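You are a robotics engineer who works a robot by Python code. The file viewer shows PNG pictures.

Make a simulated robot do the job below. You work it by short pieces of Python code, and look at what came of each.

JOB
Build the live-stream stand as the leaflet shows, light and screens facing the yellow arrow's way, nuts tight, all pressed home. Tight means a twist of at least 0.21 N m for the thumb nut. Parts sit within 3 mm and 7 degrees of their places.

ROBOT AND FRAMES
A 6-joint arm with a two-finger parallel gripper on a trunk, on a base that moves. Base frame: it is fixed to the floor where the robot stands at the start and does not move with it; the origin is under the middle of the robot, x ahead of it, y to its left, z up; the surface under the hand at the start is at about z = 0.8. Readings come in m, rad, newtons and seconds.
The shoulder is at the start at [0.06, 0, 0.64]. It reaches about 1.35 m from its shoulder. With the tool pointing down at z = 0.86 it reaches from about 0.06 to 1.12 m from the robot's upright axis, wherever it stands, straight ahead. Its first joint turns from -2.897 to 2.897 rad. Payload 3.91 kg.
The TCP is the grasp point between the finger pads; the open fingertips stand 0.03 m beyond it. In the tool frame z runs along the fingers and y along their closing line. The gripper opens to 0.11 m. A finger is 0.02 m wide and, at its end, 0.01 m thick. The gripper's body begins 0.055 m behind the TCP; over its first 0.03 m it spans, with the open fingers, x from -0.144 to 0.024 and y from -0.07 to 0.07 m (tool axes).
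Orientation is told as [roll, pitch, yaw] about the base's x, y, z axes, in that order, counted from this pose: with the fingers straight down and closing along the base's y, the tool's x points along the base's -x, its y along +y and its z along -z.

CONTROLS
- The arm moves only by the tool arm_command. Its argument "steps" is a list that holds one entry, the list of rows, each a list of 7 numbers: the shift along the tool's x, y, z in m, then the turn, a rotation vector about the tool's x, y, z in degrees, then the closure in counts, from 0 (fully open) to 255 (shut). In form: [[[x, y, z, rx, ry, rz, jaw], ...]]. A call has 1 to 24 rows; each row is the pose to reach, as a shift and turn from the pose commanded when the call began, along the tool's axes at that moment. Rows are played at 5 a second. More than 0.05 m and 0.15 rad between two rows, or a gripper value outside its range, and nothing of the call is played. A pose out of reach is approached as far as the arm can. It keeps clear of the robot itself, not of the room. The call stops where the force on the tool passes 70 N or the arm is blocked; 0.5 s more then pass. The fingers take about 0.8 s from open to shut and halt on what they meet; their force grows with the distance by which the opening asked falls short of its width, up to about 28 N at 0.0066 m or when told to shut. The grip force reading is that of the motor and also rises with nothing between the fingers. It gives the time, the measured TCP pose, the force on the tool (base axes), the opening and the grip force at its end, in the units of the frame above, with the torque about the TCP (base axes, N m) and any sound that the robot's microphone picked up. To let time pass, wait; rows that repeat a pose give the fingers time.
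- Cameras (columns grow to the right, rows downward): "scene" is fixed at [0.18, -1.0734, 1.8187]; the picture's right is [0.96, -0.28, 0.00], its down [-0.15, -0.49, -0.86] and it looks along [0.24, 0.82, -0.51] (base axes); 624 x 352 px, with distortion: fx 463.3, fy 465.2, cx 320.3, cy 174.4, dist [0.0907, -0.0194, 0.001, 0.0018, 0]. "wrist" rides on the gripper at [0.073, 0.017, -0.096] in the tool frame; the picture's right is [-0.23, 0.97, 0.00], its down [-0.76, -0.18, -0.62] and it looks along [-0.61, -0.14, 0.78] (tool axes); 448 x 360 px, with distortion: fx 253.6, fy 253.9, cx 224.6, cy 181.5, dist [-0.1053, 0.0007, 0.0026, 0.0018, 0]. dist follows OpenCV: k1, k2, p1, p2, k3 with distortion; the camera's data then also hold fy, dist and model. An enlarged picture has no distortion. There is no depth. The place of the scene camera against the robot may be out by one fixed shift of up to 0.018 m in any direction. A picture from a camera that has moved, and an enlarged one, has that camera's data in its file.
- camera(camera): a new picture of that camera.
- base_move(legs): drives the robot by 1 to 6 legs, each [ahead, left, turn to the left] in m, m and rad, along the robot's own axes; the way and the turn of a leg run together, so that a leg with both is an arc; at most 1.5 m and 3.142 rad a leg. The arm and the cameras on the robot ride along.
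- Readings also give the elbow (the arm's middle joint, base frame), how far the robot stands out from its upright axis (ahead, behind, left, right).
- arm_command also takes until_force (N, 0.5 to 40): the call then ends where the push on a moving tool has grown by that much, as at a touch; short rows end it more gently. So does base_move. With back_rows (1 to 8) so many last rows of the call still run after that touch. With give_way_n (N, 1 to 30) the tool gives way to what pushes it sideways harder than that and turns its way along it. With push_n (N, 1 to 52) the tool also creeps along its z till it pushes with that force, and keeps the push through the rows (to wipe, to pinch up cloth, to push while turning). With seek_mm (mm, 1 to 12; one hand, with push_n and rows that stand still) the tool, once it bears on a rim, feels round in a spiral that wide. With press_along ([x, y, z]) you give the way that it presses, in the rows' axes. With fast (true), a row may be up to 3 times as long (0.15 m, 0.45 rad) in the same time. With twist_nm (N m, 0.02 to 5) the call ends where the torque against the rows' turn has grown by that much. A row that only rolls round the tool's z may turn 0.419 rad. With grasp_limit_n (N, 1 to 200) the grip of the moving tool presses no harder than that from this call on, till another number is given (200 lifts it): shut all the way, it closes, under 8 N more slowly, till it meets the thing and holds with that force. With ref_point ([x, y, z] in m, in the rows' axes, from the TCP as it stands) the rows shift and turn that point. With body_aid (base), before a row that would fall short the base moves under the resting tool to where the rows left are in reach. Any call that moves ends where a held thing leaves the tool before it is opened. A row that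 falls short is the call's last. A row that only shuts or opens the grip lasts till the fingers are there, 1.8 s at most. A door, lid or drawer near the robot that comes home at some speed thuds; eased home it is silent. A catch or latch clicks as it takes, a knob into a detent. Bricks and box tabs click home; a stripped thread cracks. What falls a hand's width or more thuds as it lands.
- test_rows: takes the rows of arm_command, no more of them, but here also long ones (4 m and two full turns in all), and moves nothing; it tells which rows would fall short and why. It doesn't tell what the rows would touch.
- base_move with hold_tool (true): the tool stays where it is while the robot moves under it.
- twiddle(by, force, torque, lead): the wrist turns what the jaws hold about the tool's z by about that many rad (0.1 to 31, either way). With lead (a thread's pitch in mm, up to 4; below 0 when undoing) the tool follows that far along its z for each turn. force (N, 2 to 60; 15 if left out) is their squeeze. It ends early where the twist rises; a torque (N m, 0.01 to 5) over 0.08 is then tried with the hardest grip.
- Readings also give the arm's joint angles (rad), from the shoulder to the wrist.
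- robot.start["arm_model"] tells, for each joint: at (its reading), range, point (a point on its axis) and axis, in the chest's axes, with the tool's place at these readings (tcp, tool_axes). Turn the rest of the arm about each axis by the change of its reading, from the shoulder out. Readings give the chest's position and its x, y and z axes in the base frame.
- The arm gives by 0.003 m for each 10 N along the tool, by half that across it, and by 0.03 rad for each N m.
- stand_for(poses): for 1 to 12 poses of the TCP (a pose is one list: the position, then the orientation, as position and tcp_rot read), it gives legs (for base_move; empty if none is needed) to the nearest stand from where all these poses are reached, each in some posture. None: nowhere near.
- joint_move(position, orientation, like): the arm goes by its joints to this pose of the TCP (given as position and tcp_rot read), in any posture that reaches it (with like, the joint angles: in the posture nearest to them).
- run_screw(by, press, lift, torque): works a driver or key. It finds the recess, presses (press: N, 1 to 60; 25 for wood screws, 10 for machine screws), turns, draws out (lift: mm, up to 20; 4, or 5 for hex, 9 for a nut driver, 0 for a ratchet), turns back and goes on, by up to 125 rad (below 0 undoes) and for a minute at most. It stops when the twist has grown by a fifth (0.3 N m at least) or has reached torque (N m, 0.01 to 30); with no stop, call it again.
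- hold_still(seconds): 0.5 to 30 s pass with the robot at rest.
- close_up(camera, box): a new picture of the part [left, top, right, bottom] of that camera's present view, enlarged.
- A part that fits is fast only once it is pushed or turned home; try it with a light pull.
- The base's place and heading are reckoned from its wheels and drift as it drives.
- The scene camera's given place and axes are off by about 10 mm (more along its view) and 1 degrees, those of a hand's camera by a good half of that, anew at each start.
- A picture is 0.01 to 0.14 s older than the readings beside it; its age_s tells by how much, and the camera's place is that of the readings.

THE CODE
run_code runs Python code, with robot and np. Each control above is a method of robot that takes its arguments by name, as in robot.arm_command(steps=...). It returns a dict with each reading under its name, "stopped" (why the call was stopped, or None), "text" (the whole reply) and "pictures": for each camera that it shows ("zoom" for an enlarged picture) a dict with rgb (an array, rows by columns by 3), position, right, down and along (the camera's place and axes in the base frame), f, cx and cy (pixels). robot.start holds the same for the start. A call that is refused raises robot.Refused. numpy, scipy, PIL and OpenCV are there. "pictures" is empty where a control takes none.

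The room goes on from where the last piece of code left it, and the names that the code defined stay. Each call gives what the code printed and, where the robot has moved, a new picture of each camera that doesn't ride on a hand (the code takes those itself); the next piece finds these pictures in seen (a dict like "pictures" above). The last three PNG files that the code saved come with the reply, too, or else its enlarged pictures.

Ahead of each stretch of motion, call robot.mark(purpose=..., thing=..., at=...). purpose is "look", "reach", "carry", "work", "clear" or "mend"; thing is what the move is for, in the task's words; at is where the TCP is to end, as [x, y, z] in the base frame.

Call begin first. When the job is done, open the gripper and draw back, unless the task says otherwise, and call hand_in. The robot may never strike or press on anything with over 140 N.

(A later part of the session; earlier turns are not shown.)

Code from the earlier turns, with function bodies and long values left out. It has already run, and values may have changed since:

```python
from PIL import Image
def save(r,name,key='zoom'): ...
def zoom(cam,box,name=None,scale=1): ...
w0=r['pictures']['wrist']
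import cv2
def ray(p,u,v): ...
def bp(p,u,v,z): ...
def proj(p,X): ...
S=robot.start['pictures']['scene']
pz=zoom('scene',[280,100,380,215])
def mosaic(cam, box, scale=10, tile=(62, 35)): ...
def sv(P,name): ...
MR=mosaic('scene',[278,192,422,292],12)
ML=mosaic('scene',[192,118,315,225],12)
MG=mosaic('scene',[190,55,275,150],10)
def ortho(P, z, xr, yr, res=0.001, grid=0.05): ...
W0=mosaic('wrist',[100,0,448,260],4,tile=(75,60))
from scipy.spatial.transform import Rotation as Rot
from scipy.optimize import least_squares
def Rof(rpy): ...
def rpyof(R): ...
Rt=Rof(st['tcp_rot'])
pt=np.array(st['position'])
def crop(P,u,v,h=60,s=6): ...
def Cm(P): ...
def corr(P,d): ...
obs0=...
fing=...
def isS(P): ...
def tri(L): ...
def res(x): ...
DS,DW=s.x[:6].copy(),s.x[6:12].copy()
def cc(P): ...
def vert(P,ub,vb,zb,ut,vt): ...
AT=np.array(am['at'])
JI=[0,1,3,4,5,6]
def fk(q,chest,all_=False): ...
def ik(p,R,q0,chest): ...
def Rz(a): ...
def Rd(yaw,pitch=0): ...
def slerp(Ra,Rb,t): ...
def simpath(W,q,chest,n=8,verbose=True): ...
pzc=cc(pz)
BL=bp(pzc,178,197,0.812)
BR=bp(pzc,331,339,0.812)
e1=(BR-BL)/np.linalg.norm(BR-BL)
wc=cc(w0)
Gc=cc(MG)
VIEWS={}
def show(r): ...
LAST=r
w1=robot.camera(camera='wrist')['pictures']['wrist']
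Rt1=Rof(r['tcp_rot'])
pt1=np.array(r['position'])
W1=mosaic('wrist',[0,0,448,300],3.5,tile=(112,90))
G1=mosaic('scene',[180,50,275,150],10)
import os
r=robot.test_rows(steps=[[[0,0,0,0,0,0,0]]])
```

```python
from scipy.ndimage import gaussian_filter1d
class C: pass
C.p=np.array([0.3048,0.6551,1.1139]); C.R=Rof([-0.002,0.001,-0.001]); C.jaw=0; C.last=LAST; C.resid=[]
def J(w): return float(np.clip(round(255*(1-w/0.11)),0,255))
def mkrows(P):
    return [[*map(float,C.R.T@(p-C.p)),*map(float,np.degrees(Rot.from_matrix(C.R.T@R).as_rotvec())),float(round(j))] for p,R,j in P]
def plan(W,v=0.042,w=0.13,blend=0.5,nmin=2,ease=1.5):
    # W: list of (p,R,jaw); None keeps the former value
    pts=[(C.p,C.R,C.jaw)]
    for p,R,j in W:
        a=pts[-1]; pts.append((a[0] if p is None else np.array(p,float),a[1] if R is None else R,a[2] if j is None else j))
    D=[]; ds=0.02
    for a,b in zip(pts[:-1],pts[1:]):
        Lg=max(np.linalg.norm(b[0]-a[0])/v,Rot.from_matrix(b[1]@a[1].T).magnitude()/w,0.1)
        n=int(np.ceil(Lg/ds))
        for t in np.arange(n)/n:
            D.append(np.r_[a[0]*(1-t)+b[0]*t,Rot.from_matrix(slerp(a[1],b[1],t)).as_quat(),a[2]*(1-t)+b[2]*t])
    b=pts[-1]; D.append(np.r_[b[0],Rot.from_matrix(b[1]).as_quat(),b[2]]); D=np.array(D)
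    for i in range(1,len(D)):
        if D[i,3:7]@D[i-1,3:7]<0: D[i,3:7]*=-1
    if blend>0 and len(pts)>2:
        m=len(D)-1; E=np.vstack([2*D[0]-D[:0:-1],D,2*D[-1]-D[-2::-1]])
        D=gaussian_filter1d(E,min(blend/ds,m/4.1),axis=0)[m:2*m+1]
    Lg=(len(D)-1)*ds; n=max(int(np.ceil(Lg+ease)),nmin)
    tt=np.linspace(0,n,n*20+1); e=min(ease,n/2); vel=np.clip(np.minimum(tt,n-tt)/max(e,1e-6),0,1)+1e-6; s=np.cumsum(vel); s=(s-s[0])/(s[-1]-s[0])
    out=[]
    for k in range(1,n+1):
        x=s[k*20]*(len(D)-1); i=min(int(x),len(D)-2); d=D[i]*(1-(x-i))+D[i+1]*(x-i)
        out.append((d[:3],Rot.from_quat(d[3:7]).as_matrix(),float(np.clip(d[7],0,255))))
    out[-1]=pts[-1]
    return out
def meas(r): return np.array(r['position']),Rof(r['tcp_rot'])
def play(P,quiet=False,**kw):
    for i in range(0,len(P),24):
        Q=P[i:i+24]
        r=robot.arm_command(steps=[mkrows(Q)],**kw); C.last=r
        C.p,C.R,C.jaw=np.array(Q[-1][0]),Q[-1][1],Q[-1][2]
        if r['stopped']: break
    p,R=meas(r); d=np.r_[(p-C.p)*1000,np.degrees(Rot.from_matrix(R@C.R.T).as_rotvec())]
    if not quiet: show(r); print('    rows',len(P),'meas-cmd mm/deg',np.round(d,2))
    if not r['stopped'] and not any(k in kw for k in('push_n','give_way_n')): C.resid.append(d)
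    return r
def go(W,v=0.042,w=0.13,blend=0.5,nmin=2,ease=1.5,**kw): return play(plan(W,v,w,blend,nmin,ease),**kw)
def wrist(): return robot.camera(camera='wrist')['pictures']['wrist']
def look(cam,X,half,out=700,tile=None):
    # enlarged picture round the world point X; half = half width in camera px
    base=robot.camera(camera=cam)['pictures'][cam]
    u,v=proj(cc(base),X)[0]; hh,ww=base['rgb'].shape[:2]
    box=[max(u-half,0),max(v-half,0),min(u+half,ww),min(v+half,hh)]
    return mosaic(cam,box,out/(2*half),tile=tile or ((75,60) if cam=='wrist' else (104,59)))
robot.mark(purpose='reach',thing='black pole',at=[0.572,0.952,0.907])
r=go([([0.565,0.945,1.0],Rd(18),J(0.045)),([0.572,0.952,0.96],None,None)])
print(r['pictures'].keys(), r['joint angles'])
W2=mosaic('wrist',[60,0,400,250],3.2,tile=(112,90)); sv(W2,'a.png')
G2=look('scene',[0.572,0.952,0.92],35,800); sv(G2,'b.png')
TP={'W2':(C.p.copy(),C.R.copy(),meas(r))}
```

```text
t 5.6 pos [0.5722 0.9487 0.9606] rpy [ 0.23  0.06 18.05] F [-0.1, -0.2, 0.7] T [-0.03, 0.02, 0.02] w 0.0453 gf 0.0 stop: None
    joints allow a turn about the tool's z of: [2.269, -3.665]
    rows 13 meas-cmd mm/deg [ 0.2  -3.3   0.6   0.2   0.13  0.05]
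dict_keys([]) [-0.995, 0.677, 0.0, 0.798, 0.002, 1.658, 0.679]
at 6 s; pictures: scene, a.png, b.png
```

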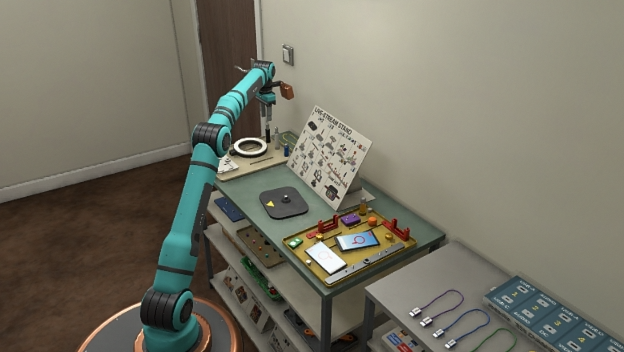

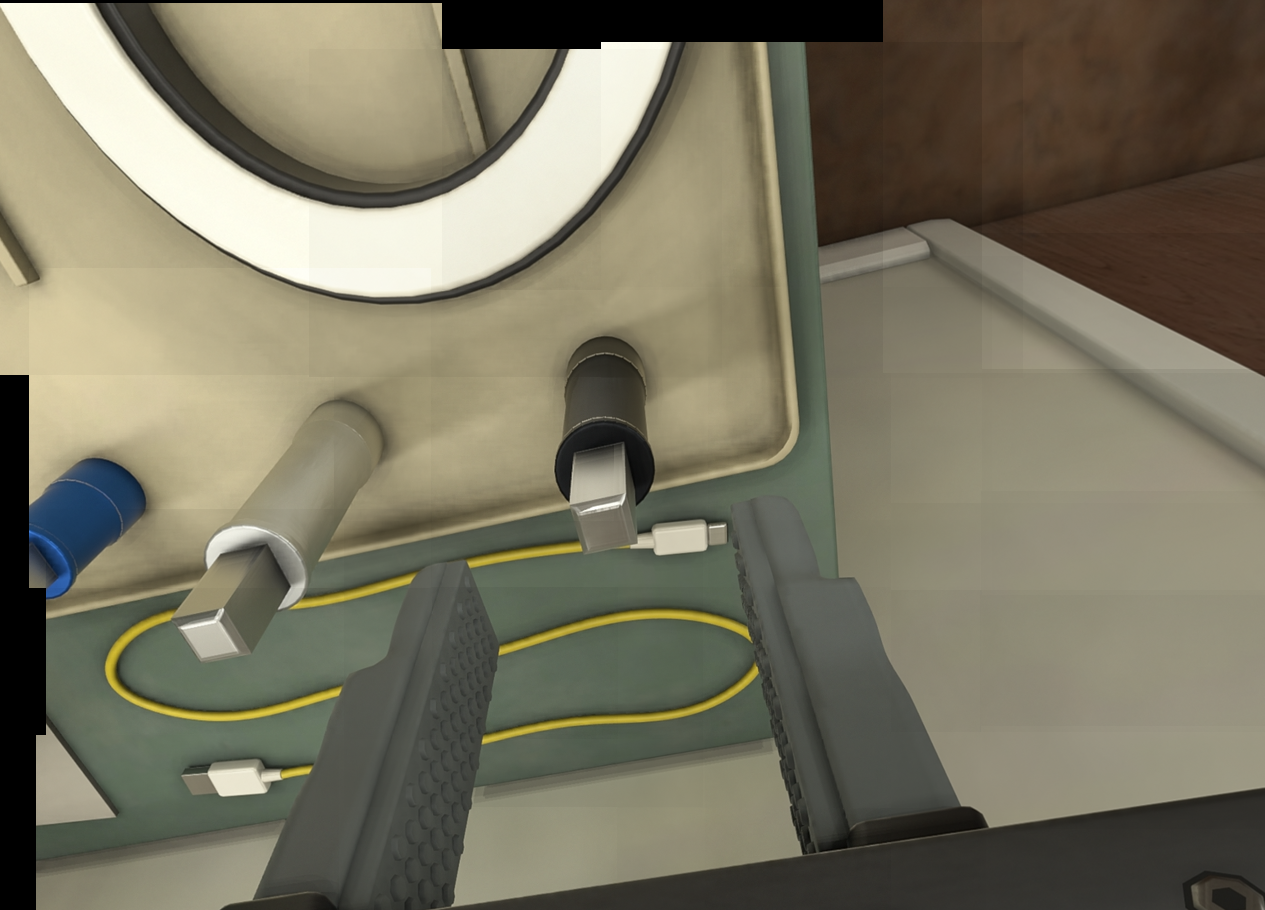

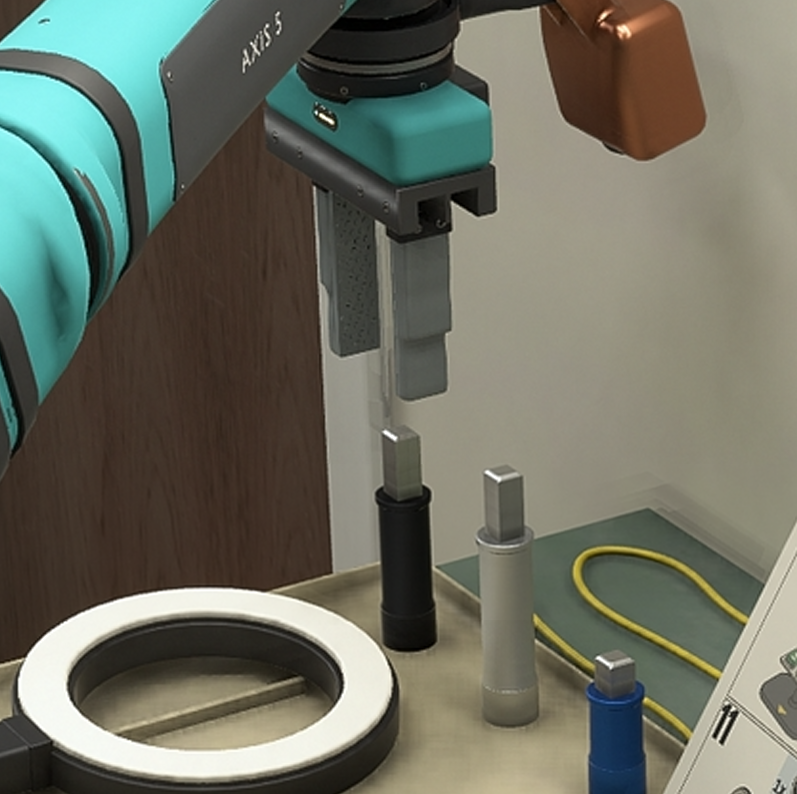

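```python
def orth(M): U,_,Vt=np.linalg.svd(M); return U@Vt
NOM_p=np.array([0.073,0.017,-0.096])
NOM_R=orth(np.array([[-0.2267,0.974,-0.001],[-0.7618,-0.178,-0.6228],[-0.6068,-0.1403,0.7824]]).T)
def tool_from_cam(P):
    R=orth(Cm(P))@NOM_R.T; return np.array(P['position'])-R@NOM_p,R
def avgpose(L,w=None):
    w=np.ones(len(L)) if w is None else np.array(w,float)
    return sum(a*l[0] for a,l in zip(w,L))/w.sum(),orth(sum(a*l[1] for a,l in zip(w,L)))
POSES={}
def regpose(name,P,m,cmd,sig=0.0007):
    tc=tool_from_cam(P); p,R=avgpose([tc,m]); POSES[name]=dict(p=p,R=R,sig=sig,cmd=cmd,m=m,tc=tc,camkey=tuple(np.round(P['position'],4)))
regpose('W0',W0,(pt,Rt),None,0.002); regpose('W1',W1,(pt1,Rt1),(np.array([0.3048,0.6551,1.1139]),Rof([-0.002,0.001,-0.001]))); regpose('W2',W2,TP['W2'][2],TP['W2'][:2])
print(POSES['W2']['tc'][0],np.degrees(rpyof(POSES['W2']['tc'][1])))
def posename(P):
    k=tuple(np.round(P['position'],4))
    for n,v in POSES.items():
        if v['camkey']==k: return n
def setcam(P,p,R,dw):
    Q=dict(P); Cc=R@NOM_R; Q['position']=p+R@NOM_p+Cc@dw[:3]; C2=Cc@Rot.from_rotvec(dw[3:6]).as_matrix()
    Q['right'],Q['down'],Q['along']=C2[:,0],C2[:,1],C2[:,2]; return Q
OBS={k:list(v) for k,v in obs0.items()}
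OBS['rib']+=[(W1,1288,654)]; OBS['sq']+=[(W1,1384,446)]; OBS['mich']+=[(W1,1338,304)]; OBS['rsock']+=[(W1,1532,457)]
OBS['l1']+=[(W1,1089,953)]; OBS['l2']+=[(W1,976,991)]; OBS['l3']+=[(W1,686,1089)]
OBS['black']=[(ML,896,69),(G2,401,432),(W2,606,528)]; OBS['grey']=[(ML,1004,111),(G2,502,472),(W2,212,637)]
OBS['blue']=[(ML,1121,306),(W1,1397,970)]; OBS['ribfar']=[(ML,964,462),(W2,27,282),(W1,1364,820)]
OBS['remC']=[(MR,180,609),(W1,270,923)]; OBS['remB']=[(MR,231,572),(W1,311,941)]; OBS['ph2o']=[(MR,545,753),(W1,245,1032)]
OBS['cr1h']=[(MR,385,516),(W1,407,984)]
FW=list(fing)+[(W2,468,560,[0.01,-0.0226,0.03]),(W2,499,645,[-0.01,-0.0226,0.03]),(W2,733,506,[0.01,0.0226,0.03])]
FS=[('W0',MG,329.5,859,[0,-0.063,0.03]),('W1',G1,352.5,742,[0,-0.063,0.03]),('W2',G2,423,399,[0,-0.0306,0.03]),('W2',G2,359,354,[0,0.0226,0.03])]
SAMEZ=[['arrT','arrL','arrR'],['l1','l2','l3'],['rib','ribfar'],['remC','remB']]
FIXED={}
LM={}
def BA(verbose=True):
    global DS,DW
    names=list(OBS); pn=list(POSES); ni={n:i for i,n in enumerate(names)}; pi={n:i for i,n in enumerate(pn)}
    ob=[]
    for n in names:
        for P,u,v in OBS[n]:
            ob.append((ni[n],-1 if isS(P) else pi[posename(P)],(u-P['cx'])/P['f'],(v-P['cy'])/P['f'],1.5/P['f'],n))
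    oi=np.array([o[0] for o in ob]); ov=np.array([o[1] for o in ob]); oxy=np.array([o[2:4] for o in ob]); osg=np.array([o[4] for o in ob])
    def unpack(x):
        ds,dw=x[:6],x[6:12]; dp=x[12:12+6*len(pn)].reshape(-1,6); X=x[12+6*len(pn):].reshape(-1,3)
        T=[(POSES[n]['p']+d[:3],Rot.from_rotvec(d[3:]).as_matrix()@POSES[n]['R']) for n,d in zip(pn,dp)]
        return ds,dw,dp,X,T
    def res(x):
        ds,dw,dp,X,T=unpack(x)
        Sc=corr(S,ds); cams=[setcam({},p,R,dw) for p,R in T]+[Sc]
        cp=np.array([c['position'] for c in cams]); cR=np.array([Cm(c) for c in cams])
        c=np.einsum('nij,ni->nj',cR[ov],X[oi]-cp[ov]); r=list(((c[:,:2]/c[:,2:]-oxy)/osg[:,None]).ravel())
        for P,u,v,q in FW:
            Q=setcam(P,np.zeros(3),np.eye(3),dw); r+=list((proj(Q,q)[0]-[u,v])/(P['f']*0.004))
        for n,P,u,v,q in FS:
            p,R=T[pi[n]]; r+=list((proj(corr(P,ds),p+R@np.array(q))[0]-[u,v])/(P['f']*0.0005))
        r+=list(ds[:3]/0.015)+list(ds[3:]/0.015)+list(dw[:3]/0.004)+list(dw[3:]/0.008)
        for n,d in zip(pn,dp): r+=list(d[:3]/POSES[n]['sig'])+list(d[3:]/0.0018)
        for g in SAMEZ:
            for n in g[1:]: r.append((X[ni[n],2]-X[ni[g[0]],2])/0.0002)
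        for n,(z,sg) in FIXED.items(): r.append((X[ni[n],2]-z)/sg)
        return np.array(r)
    x0=np.r_[DS,DW,np.zeros(6*len(pn)),np.concatenate([LM[n] if n in LM else tri([(cc(P),u,v) for P,u,v in OBS[n]]) for n in names])]
    s=least_squares(res,x0,x_scale=0.01,loss='soft_l1',f_scale=2)
    ds,dw,dp,X,T=unpack(s.x); DS,DW=ds.copy(),dw.copy()
    for n,t in zip(pn,T): POSES[n]['fit']=t
    for n,x in zip(names,X): LM[n]=x.copy()
    rr=s.fun[:2*len(ob)].reshape(-1,2)
    if verbose:
        print('cost',s.cost,'DS',DS,'DW',DW)
        for o,e in zip(ob,rr):
            if np.abs(e).max()>2: print('  big',o[5],o[1],e)
        k=2*len(ob); print(' FW',np.round(s.fun[k:k+2*len(FW)],1),' FS',np.round(s.fun[k+2*len(FW):k+2*len(FW)+2*len(FS)],1))
        for n,d in zip(pn,dp): print(' ',n,np.round(d[:3]*1000,1),np.round(d[3:]*1000,1))
def cc(P):
    if isS(P): return corr(P,DS)
    n=posename(P)
    if n: p,R=POSES[n].get('fit',(POSES[n]['p'],POSES[n]['R']))
    else: p,R=tool_from_cam(P)
    return setcam(P,p,R,DW)
BA()
for n in LM: print(n,LM[n])
print(POSES['W2']['fit'][0])
Q=cc(W2); z=LM['black'][2]
Image.fromarray(ortho(Q,z,(0.55,0.62),(0.84,0.98),0.0001,grid=0.01)).save('a.png')
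```

```text
[0.5737 0.95   0.9613] [ 0.2511 -0.0651 17.8569]
cost 25.30350793274296 DS [-0.0024 -0.0067 -0.0152  0.0095  0.0286 -0.0078] DW [-0.0007 -0.0013  0.0014  0.0065  0.0107 -0.0025]
  big knobA 0 [0.7862 3.3991]
 FW [ 0.1 -0.6  0.3  0.1 -0.2 -0.2 -0.3  1.1  0.3 -1.   1.4  0.8 -1.6 -0.8]  FS [-0.1 -0.1 -0.9 -0.2  0.9 -1.   1.  -0.3]
  W0 [ 0.8 -1.3 -0.1] [ 0.2 -0.1  0.2]
  W1 [ 0.   0.5 -0.1] [ 1.2  0.5 -0.4]
  W2 [-0.1 -0.3  0.1] [-0.9 -0.4  0.8]
arrT [0.4519 0.4019 0.8125]
arrL [0.4755 0.4247 0.8125]
arrR [0.4796 0.385  0.8126]
spig [0.5317 0.411  0.8342]
rib [0.4519 0.7507 0.8088]
sq [0.3585 0.7903 0.8248]
mich [0.3028 0.7718 0.829 ]
rsock [0.3785 0.851  0.8216]
l1 [0.6304 0.6178 0.8121]
l2 [0.649  0.5389 0.8121]
l3 [0.7033 0.3054 0.8121]
knobA [0.7168 0.2165 0.8302]
black [0.5772 0.9491 0.9029]
grey [0.6027 0.8692 0.9164]
blue [0.6292 0.7886 0.8665]
ribfar [0.5653 0.7872 0.8087]
remC [0.4904 0.1427 0.8165]
remB [0.5091 0.1553 0.8164]
ph2o [0.5718 0.0529 0.8166]
cr1h [0.5626 0.1778 0.8084]
[0.5728 0.949  0.9611]
at 6 s; pictures: a.png
```

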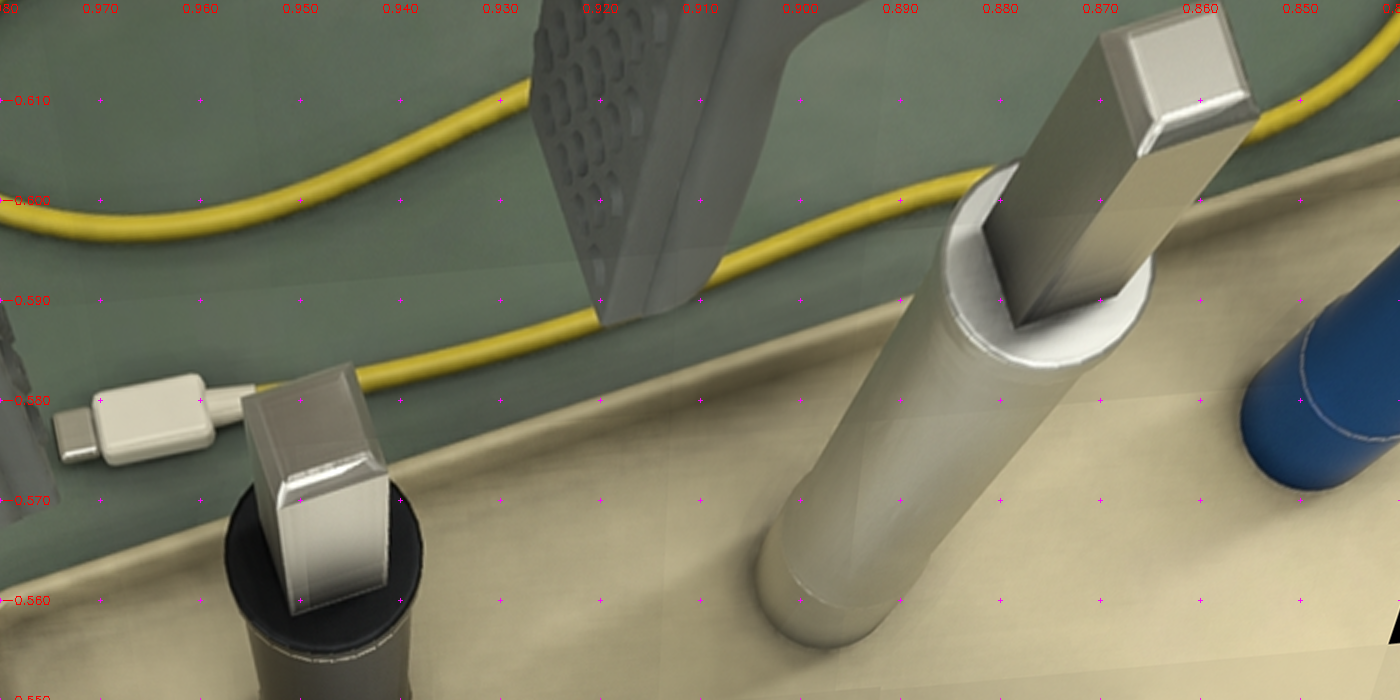

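```python
def circ(c,r,n=72,R=np.eye(3)):
    a=np.linspace(0,2*np.pi,n+1); return np.array(c)+np.stack([r*np.cos(a),r*np.sin(a),0*a],1)@R.T
def rect(c,a,b,yaw=0,R=None):
    R=Rz(np.radians(yaw)) if R is None else R
    return np.array(c)+np.array([[a,b,0],[a,-b,0],[-a,-b,0],[-a,b,0],[a,b,0]])/2@R.T
def ov(Q,lines,name=None,col=(255,0,0),box=None,s=1):
    im=Q['rgb']
    if box is None: box=[0,0,im.shape[1],im.shape[0]]
    im=np.ascontiguousarray(im[box[1]:box[3],box[0]:box[2]]).copy()
    if s!=1: im=cv2.resize(im,None,fx=s,fy=s,interpolation=cv2.INTER_CUBIC)
    for l in lines:
        uv=(proj(Q,l)-box[:2]+0.5)*s-0.5; cv2.polylines(im,[np.int32(np.round(uv*16))],False,col,1,cv2.LINE_AA,4)
    if name: Image.fromarray(im).save(name)
    return im
def zon(Q,u,v,xy):
    o,d=ray(Q,u,v); t=((np.array(xy[:2])-o[:2])@d[:2])/(d[:2]@d[:2]); return o+t*d
b=LM['black']; print(zon(cc(ML),899,134,b),zon(cc(W2),605,467,b),zon(cc(ML),905,286,b),zon(cc(G2),409,637,b))
C.off=POSES['W2']['fit'][0]-C.p; print('off',C.off)
def cmdof(p): return np.array(p,float)-C.off
tg=cmdof([b[0],b[1],0.907])
P=plan([(tg+[0,0,0.035],None,J(0.035)),(tg,None,J(0.03))],v=0.025)
P+=[(tg,C.R,255)]
r=play(P)
def snap(name,box=[120,40,360,260],scale=4,f='a.png',sig=0.0007):
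    P=mosaic('wrist',box,scale,tile=(75,60) if scale>4 else (112,90)); regpose(name,P,meas(C.last),(C.p.copy(),C.R.copy()),sig); VIEWS[name]=P
    v=POSES[name]; print(name,'cam-cmd',np.round((v['tc'][0]-C.p)*1000,1),np.round(np.degrees(Rot.from_matrix(v['tc'][1]@C.R.T).as_rotvec()),2))
    if f: sv(P,f)
    return P
W3=snap('W3',[150,40,330,220],5)
G3=look('scene',[0.577,0.949,0.88],25,800); sv(G3,'b.png')
```

```text
[0.5772 0.9491 0.874 ] [0.5772 0.949  0.8723] [0.5772 0.9491 0.8053] [0.5771 0.9492 0.8061]
off [ 0.0008 -0.003   0.0011]
t 7.2 pos [0.5769 0.9491 0.9073] rpy [ 0.17  0.34 17.99] F [-0.3, 0.4, -0.5] T [-0.02, 0.02, -0.03] w 0.0114 gf 27.8 stop: None
    joints allow a turn about the tool's z of: [2.269, -3.665]
    rows 5 meas-cmd mm/deg [ 0.51 -3.    1.39  0.06  0.38 -0.01]
W3 cam-cmd [ 1.4 -1.8  1.7] [-0.08  0.26 -0.04]
at 7 s; pictures: scene, a.png, b.png
```

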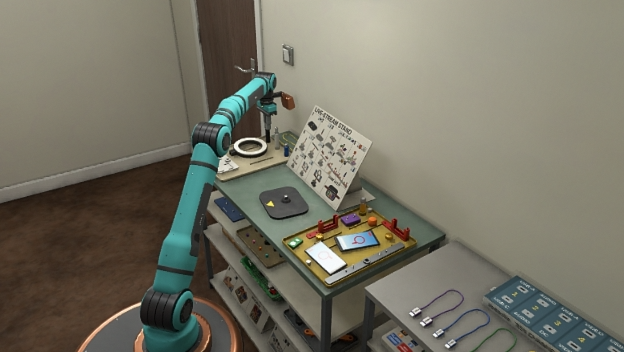

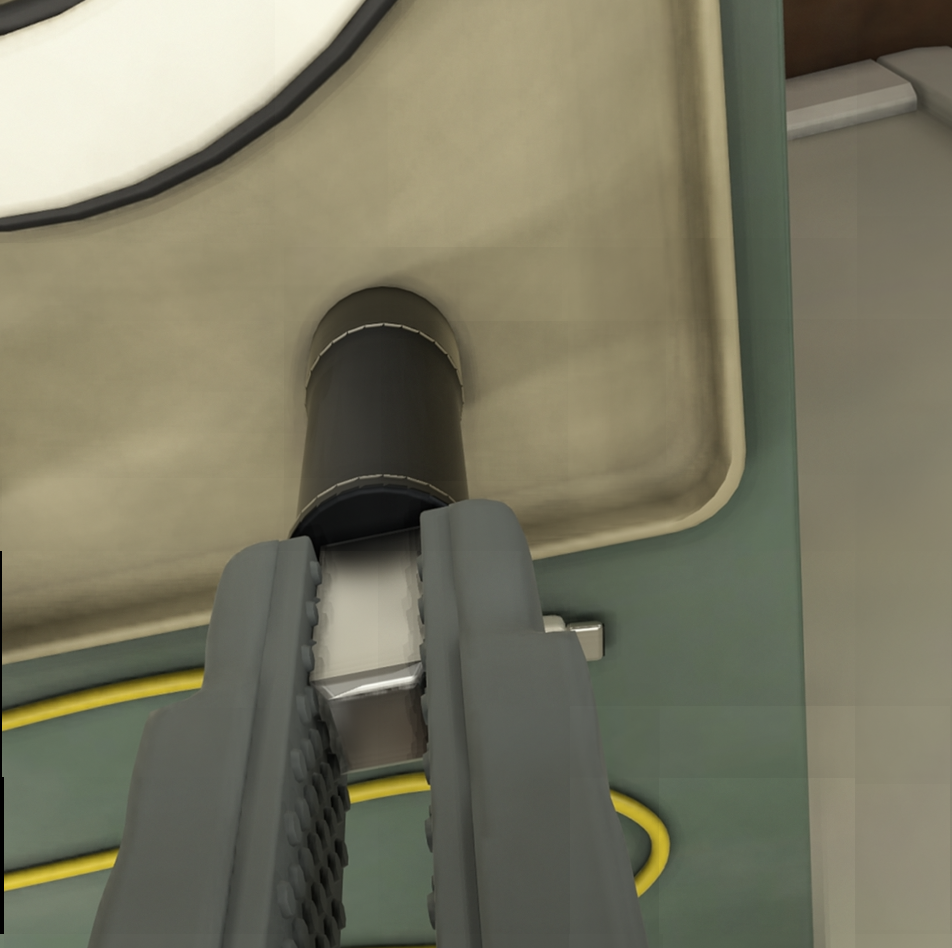

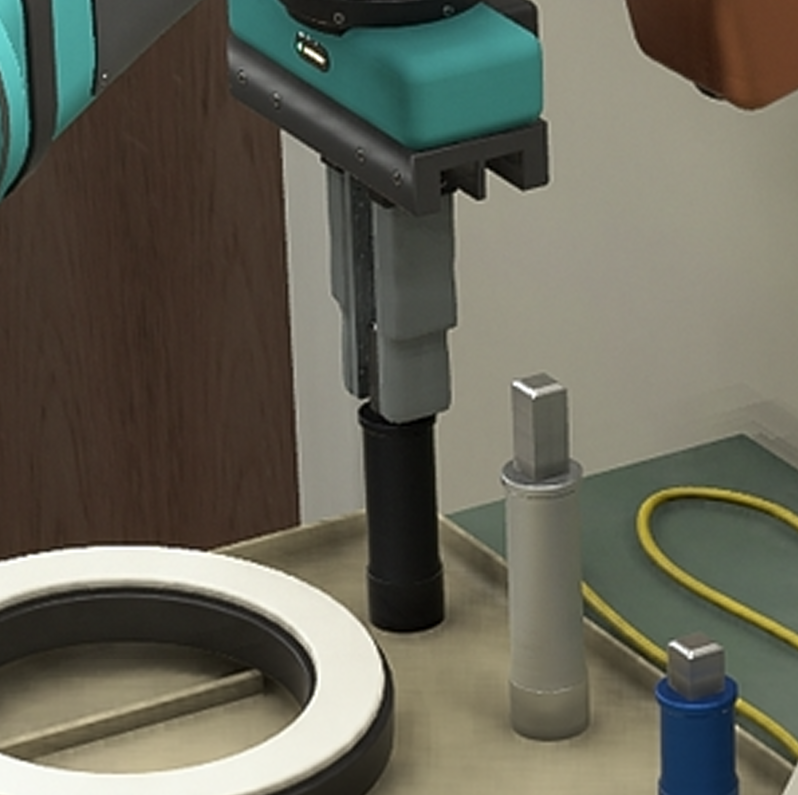

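```python
sp=LM['spig']
robot.mark(purpose='carry',thing='black pole',at=[sp[0],sp[1],0.925])
p0=C.p.copy()
r=go([(p0+[0,0,0.065],None,None),([0.52,0.86,1.0],Rd(16),None),([0.505,0.55,1.0],Rd(8),None),(cmdof([sp[0],sp[1],0.99]),Rd(6),None)])
W4=snap('W4',[90,0,400,260],3.6)
G4=look('scene',[sp[0],sp[1],0.9],35,900); sv(G4,'b.png')
```

```text
t 11.1 pos [0.5288 0.4118 0.9883] rpy [-0.17  0.11  6.02] F [0.2, 0.6, 0.3] T [0.04, 0.01, 0.01] w 0.0114 gf 27.7 stop: None
    joints allow a turn about the tool's z of: [2.618, -3.316]
    rows 17 meas-cmd mm/deg [-2.08 -2.16 -0.61 -0.18  0.1   0.02]
W4 cam-cmd [ 0.7 -4.  -0.2] [-0.18  0.11 -0.01]
at 11 s; pictures: scene, a.png, b.png
```

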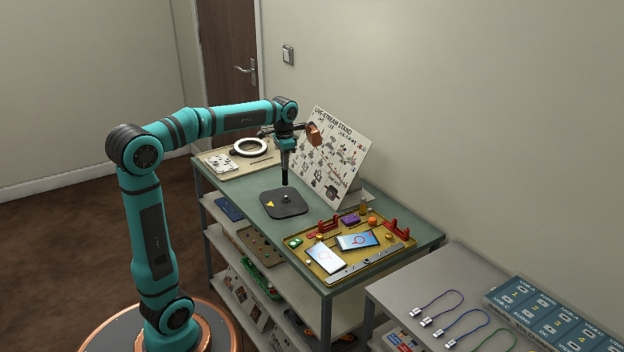

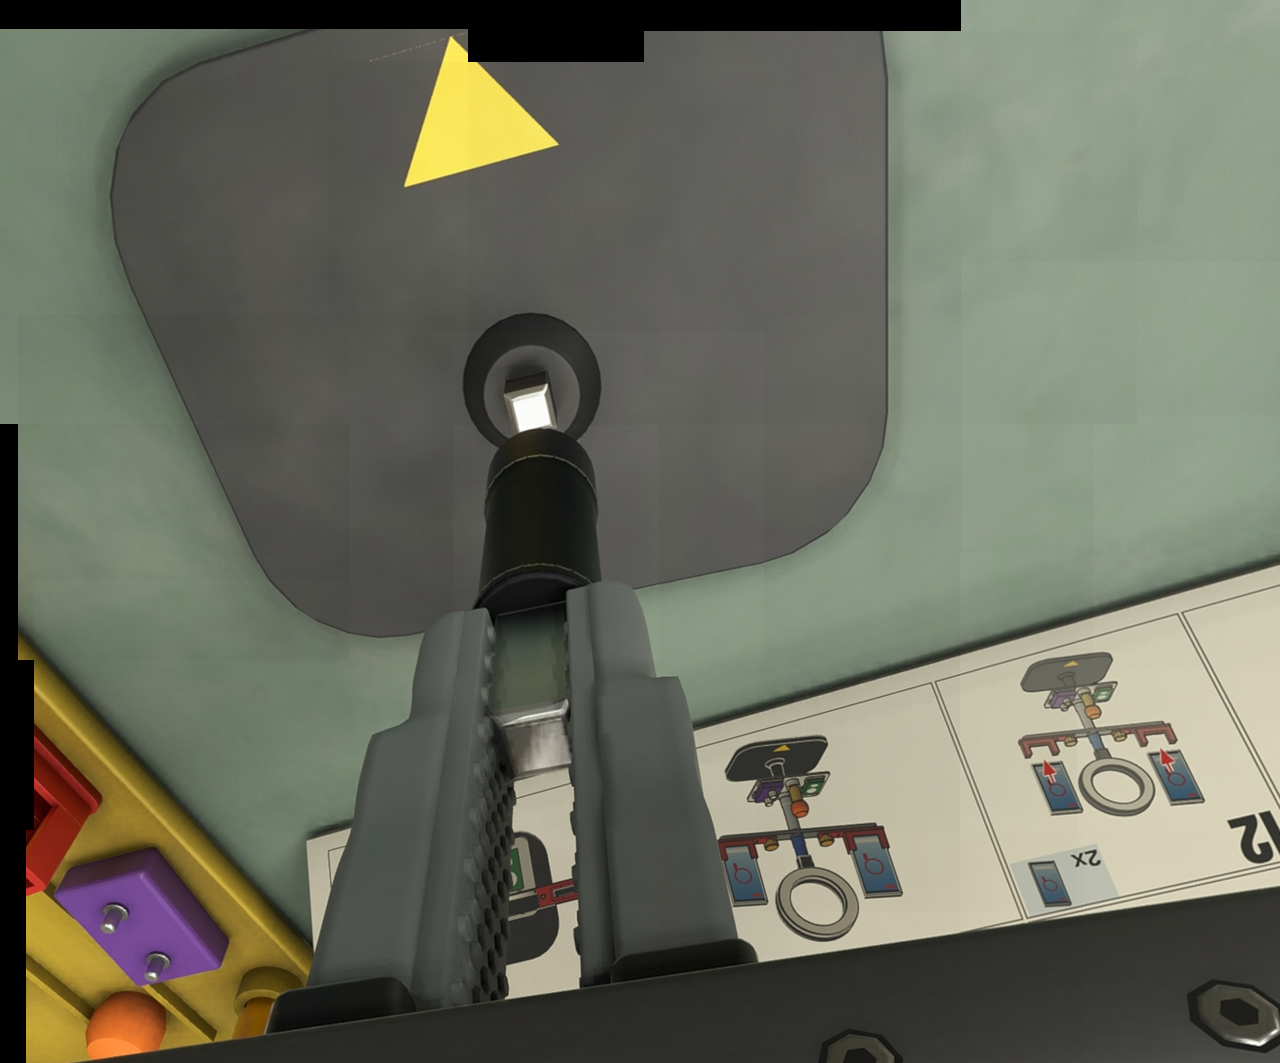

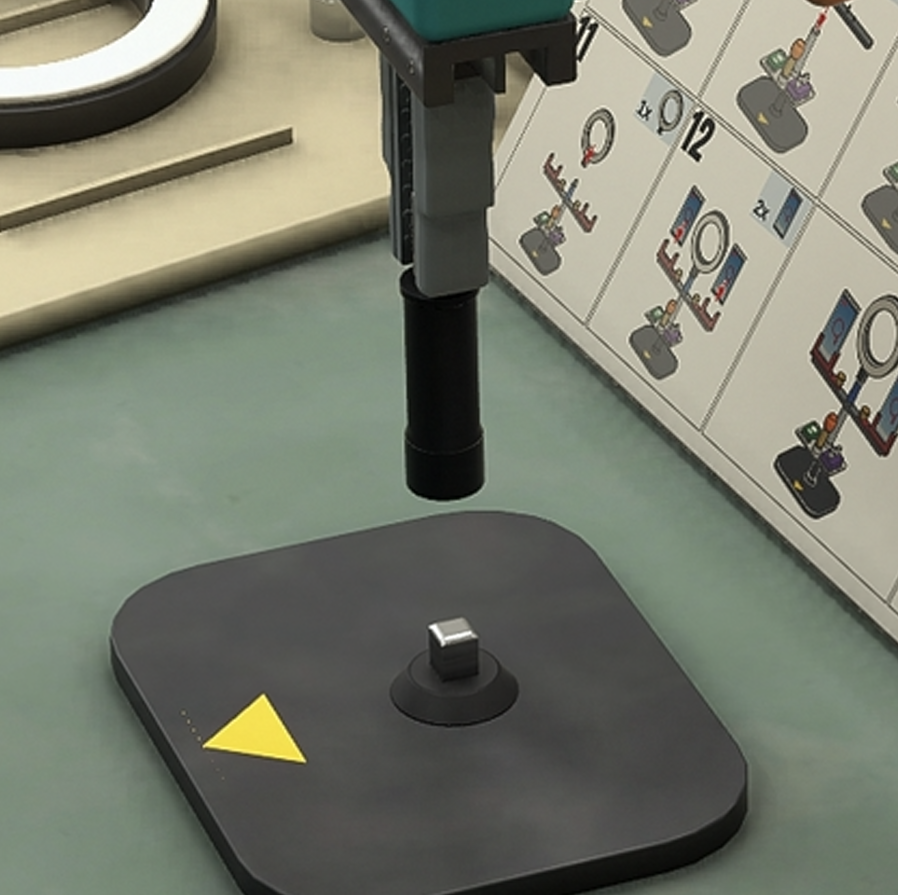

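```python
from scipy.ndimage import map_coordinates, gaussian_filter
OBS['arrT']+=[(W4,451,36),(G4,202,746)]; OBS['arrL']+=[(W4,559,144),(G4,264,694)]; OBS['arrR']+=[(W4,404,187),(G4,306,763)]
OBS['spig']+=[(W4,531,412),(G4,452,628)]; OBS['l1']+=[(W4,1180,614),(G4,587,324)]; OBS['l2']+=[(W4,933,683),(G4,703,431)]; OBS['l3']+=[(W4,329,851)]
OBS['knobA']=[(MR,829,298),(W4,111,924)]; OBS['knobB']=[(MR,918,270),(W4,153,972)]
SAMEZ.append(['knobA','knobB'])
FS.append(('W4',G4,456,293,[0,-0.0137,0.03]))
FW+=[(W4,487,607,[0.01,-0.0057,0.03]),(W4,567,590,[0.01,0.0057,0.03])]
BA()
for n in ['arrT','arrL','arrR','spig','black','knobA','knobB']: print(n,LM[n])
def edges(Q,pts,tans,rng=6,sm=1.0):
    # strongest colour edge along the normal of each projected point
    if '_f' not in Q: Q['_f']=gaussian_filter(Q['rgb'].astype(np.float32),(sm,sm,0))
    uv=proj(Q,pts); t=proj(Q,pts+tans*1e-4)-uv; t/=np.linalg.norm(t,axis=1)[:,None]; n=np.stack([-t[:,1],t[:,0]],1)
    s=np.arange(-rng,rng+.01,0.25); xy=uv[:,None]+n[:,None]*s[None,:,None]
    v=np.stack([map_coordinates(Q['_f'][...,c],[xy[...,1],xy[...,0]],order=1,mode='nearest') for c in range(3)],-1)
    g=np.linalg.norm(np.gradient(v,axis=1),axis=2)*4; k=g.argmax(1)
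    return uv+n*s[k][:,None],n,g.max(1)
def fit(model,x0,views,free=None,rngs=(8,4,3),gmin=2.0,prior=None):
    # model(x,i)->list of polylines for view i ; views: list of corrected pictures
    x=np.array(x0,float); free=list(range(len(x))) if free is None else free
    def samp(x,i):
        Ls=model(x,i); return np.vstack([(l[1:]+l[:-1])/2 for l in Ls]),np.vstack([(l[1:]-l[:-1])/np.linalg.norm(l[1:]-l[:-1],axis=1)[:,None] for l in Ls])
    for rg in rngs:
        E=[edges(Q,*samp(x,i),rg) for i,Q in enumerate(views)]
        def f(y):
            xx=x.copy(); xx[free]=y; r=[]
            for i,(Q,(e,n,g)) in enumerate(zip(views,E)):
                r.append((((proj(Q,samp(xx,i)[0])-e)*n).sum(1))[g>gmin])
            if prior: r.append(np.array(prior(xx)))
            return np.concatenate(r)
        s=least_squares(f,x[free],loss='cauchy',f_scale=0.7,x_scale=0.001); x[free]=s.x
    return x,float(np.median(np.abs(s.fun))),len(s.fun)
def arc(c,r,a0,a1,n=30,R=np.eye(3)):
    a=np.radians(np.linspace(a0,a1,n+1)); return np.array(c)+np.stack([r*np.cos(a),r*np.sin(a),0*a],1)@R.T
def facing(Q,c): d=Q['position']-np.array(c); return np.degrees(np.arctan2(d[1],d[0]))
def seg(a,b,n=10): return np.linspace(a,b,n+1)
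def nearArc(Q,c,r,h=75): a=facing(Q,c); return arc(c,r,a-h,a+h)
Vs=[cc(W4),cc(G4)]; T4=POSES['W4']['fit']
x,e,n=fit(lambda x,i:[nearArc(Vs[i],x[:3],x[3],70)],[*(T4[0]+[0,0,-0.103]),0.011],Vs,rngs=(12,6,3)); print('pole bottom',x,e,n,'tool',T4[1].T@(x[:3]-T4[0])); pb=x
x,e,n=fit(lambda x,i:[arc(x[:3],x[3],facing(Vs[i],x[:3])-(120 if i==0 else 70),facing(Vs[i],x[:3])+(120 if i==0 else 70))],[*LM['spig'][:2],0.8125,0.018],Vs,rngs=(12,6,3)); print('boss',x,e,n); bs=x
def plate(x,i):
    Rr_=Rz(x[2]); c=np.array([x[0],x[1],0.8125]); 
    return [seg(c+Rr_@[-0.04,s*x[3],0],c+Rr_@[0.03,s*x[3],0],20) for s in (-1,1)]
x,e,n=fit(plate,[*LM['spig'][:2],np.radians(6),0.1],Vs[:1],free=[1,2,3],rngs=(15,6,3)); print('plate',x,np.degrees(x[2]),e)
Ls=[circ(pb[:3],pb[3]),circ(bs[:3],bs[3]),rect(LM['spig'],0.009,0.009,6)]
ov(Vs[0],Ls,'a.png',box=[400,280,680,620],s=3); ov(Vs[1],Ls,'b.png',box=[350,400,560,760],s=3)
print(T4[0],C.p,np.degrees(rpyof(T4[1])))
```

```text
cost 31.72317480906135 DS [-0.0003 -0.0028 -0.0201  0.0102  0.0275 -0.0033] DW [-0.0001 -0.0009  0.0005  0.0089  0.0073 -0.0013]
 FW [ 0.8 -0.4  0.9  0.1 -1.  -0.1 -1.   1.   0.5 -0.9  1.6  0.8 -2.1 -0.7  0.8 -0.6 -1.1 -0.1]  FS [-0.4 -0.5 -0.9 -0.3  0.6 -1.5  0.7 -0.6 -0.1 -0.7]
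  W0 [ 0.2 -2.8  0.1] [ 1.5  1.1 -0.2]
  W1 [-0.   0.2 -0.4] [ 0.7  0.9 -0.7]
  W2 [ 0.  -0.5 -0.2] [-0.9 -0.4  0.8]
  W3 [-0.  0. -0.] [-0.  0. -0.]
  W4 [0.  0.7 0.5] [-0.5 -1.5  0.5]
arrT [0.4502 0.3996 0.8117]
arrL [0.474  0.4223 0.8116]
arrR [0.4782 0.3824 0.8116]
spig [0.5305 0.4083 0.8337]
black [0.5775 0.9489 0.902 ]
knobA [0.7148 0.2111 0.8301]
knobB [0.7464 0.2167 0.8301]
pole bottom [0.5301 0.4112 0.886  0.0117] 0.1801193027159961 60 tool [0.0001 0.     0.103 ]
boss [0.5307 0.4081 0.8115 0.0198] 0.2326736423911726 60
plate [0.5305 0.4083 0.1066 0.099 ] 6.10985072681538 0.1284912293871387
[0.5302 0.4115 0.989 ] [0.5309 0.414  0.9889] [-0.2059  0.0395  6.0313]
at 11 s; pictures: a.png, b.png
```

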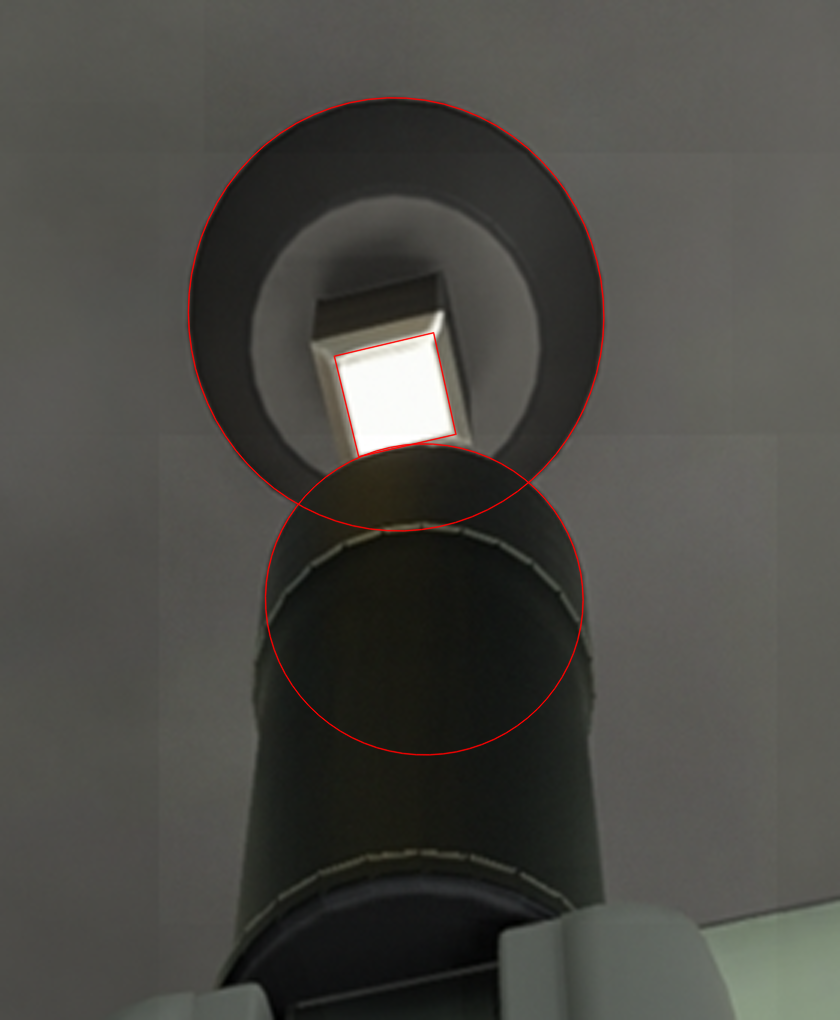

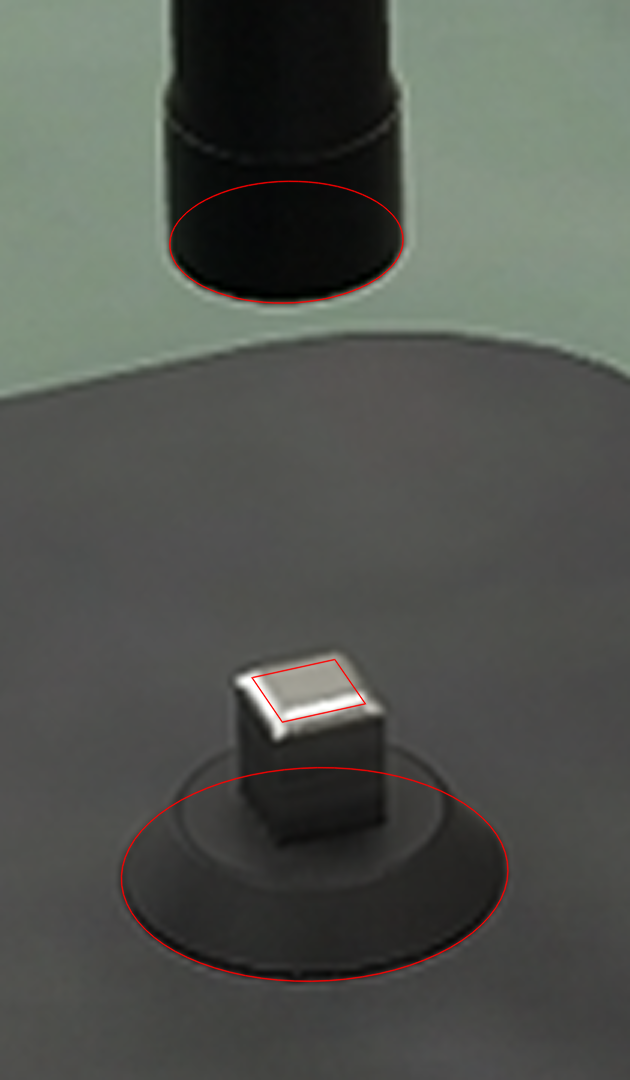

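```python
AX0=np.array([0.5306,0.4082]); YAW=6.1
d=np.r_[AX0-pb[:2],0]; p0=C.p+d
go([(p0+[0,0,-0.025],Rd(YAW),None),(p0+[0,0,-0.049],None,None)],v=0.025,quiet=True)
pA=C.p.copy(); print(pA)
r=play([(pA+[0,0,-0.004*k],C.R,255) for k in range(1,7)],until_force=7)
w=wrist(); print(tool_from_cam(w)[0])
G=look('scene',[*AX0,0.85],22,700); sv(G,'b.png')
```

```text
[0.5314 0.411  0.9399]
t 14.1 pos [0.5294 0.4075 0.924 ] rpy [-0.11  0.11  6.02] F [2.7, -0.9, -3.3] T [0.08, 0.01, 0.0] w 0.0114 gf 27.9 stop: stopped in row 6: the force on the tool changed by as much as was asked; the commanded pose now lies on the row's line, as far along as the tool got
    joints allow a turn about the tool's z of: [2.618, -3.316] | heard: snap | stopped in row 6: the force on the tool changed by as much as was asked; the commanded pose now lies on the row's line, as far along as the tool got
    rows 6 meas-cmd mm/deg [-2.   -3.5   8.09 -0.13  0.1  -0.08]
[0.5318 0.4077 0.9235]
at 14 s; pictures: scene, b.png
```

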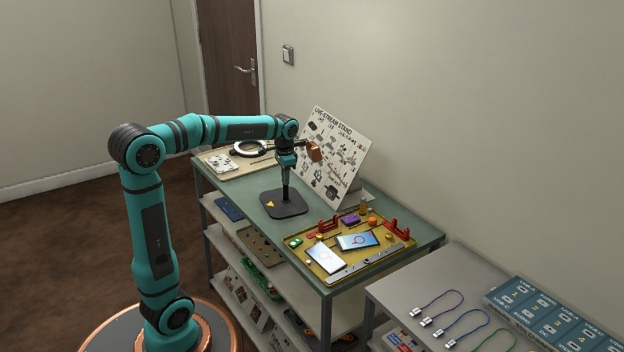

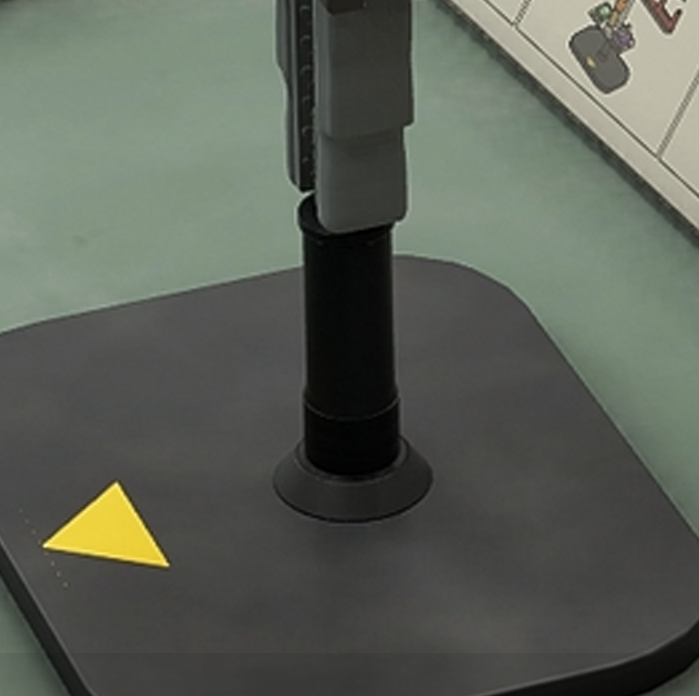

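```python
def resync(r,zonly=True):
    p,R=avgpose([meas(r),tool_from_cam(wrist())]); F=np.array(r['force']); a=C.R[:,2]
    est=p-C.off-(F@a)*a*0.0003-(F-(F@a)*a)*0.00015
    if zonly is True: C.p=np.array([C.p[0],C.p[1],est[2]])
    else: C.p=est
    return p
C.off=np.array([-0.0005,-0.003,0.0003])
resync(r); print(C.p)
robot.mark(purpose='work',thing='black pole',at=[*AX0,0.923])
p0=C.p.copy()
r=play([(p0+[0,0,dz],C.R,255) for dz in (-0.004,-0.0075,-0.0075,-0.003,0.0007,0.0007,0.0007)])
```

```text
[0.5314 0.411  0.9244]
t 15.6 pos [0.5295 0.4075 0.924 ] rpy [-0.17  0.11  6.02] F [0.2, -3.3, -1.3] T [-0.01, 0.01, 0.03] w 0.0114 gf 27.8 stop: None
    mean force: [-0.43, -4.07, -1.05] | joints allow a turn about the tool's z of: [2.618, -3.316]
    rows 7 meas-cmd mm/deg [-1.9  -3.5  -1.12 -0.18  0.1  -0.08]
at 16 s; pictures: scene
```

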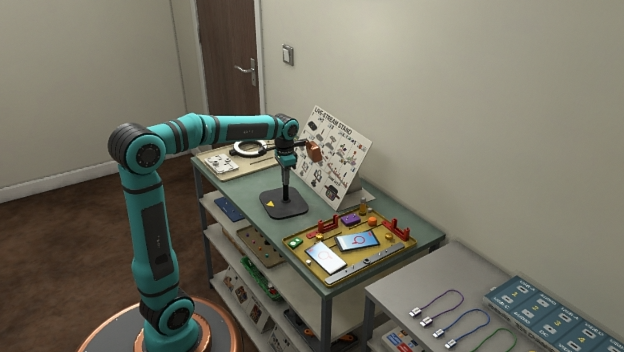

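```python
G5=look('scene',[0.33,0.78,0.82],22,1000); sv(G5,'a.png')
Vs=[cc(W0),cc(W1),cc(G5)]
x,e,n=fit(lambda x,i:[arc(x[:3],x[3],0,360,60)],[*LM['sq'],0.0135],Vs,rngs=(5,3,2)); print('hub top',x,e); hub=x
x,e,n=fit(lambda x,i:[arc(x[:3],x[3],0,360,60)],[*LM['mich'],0.009],Vs,rngs=(5,3,2)); print('mic hole',x,e); mh=x
x,e,n=fit(lambda x,i:[arc(x[:3],x[3],0,360,60)],[*LM['mich'],0.0135],Vs,rngs=(5,3,2)); print('mic boss',x,e)
print('yaw',np.degrees(np.arctan2(*(hub-mh)[[1,0]])),np.linalg.norm((hub-mh)[:2]))
Image.fromarray(ortho(Vs[1],0.818,(0.26,0.41),(0.68,0.88),0.00017,grid=0.01)).save('b.png')
```

```text
hub top [0.3573 0.7896 0.8246 0.0129] 0.2797001931609443
mic hole [0.302  0.7714 0.8291 0.0095] 0.4815531645033559
mic boss [0.3019 0.7714 0.8289 0.0139] 0.4649545396007465
yaw 18.11903051975069 0.05826873171560956
at 16 s; pictures: a.png, b.png
```

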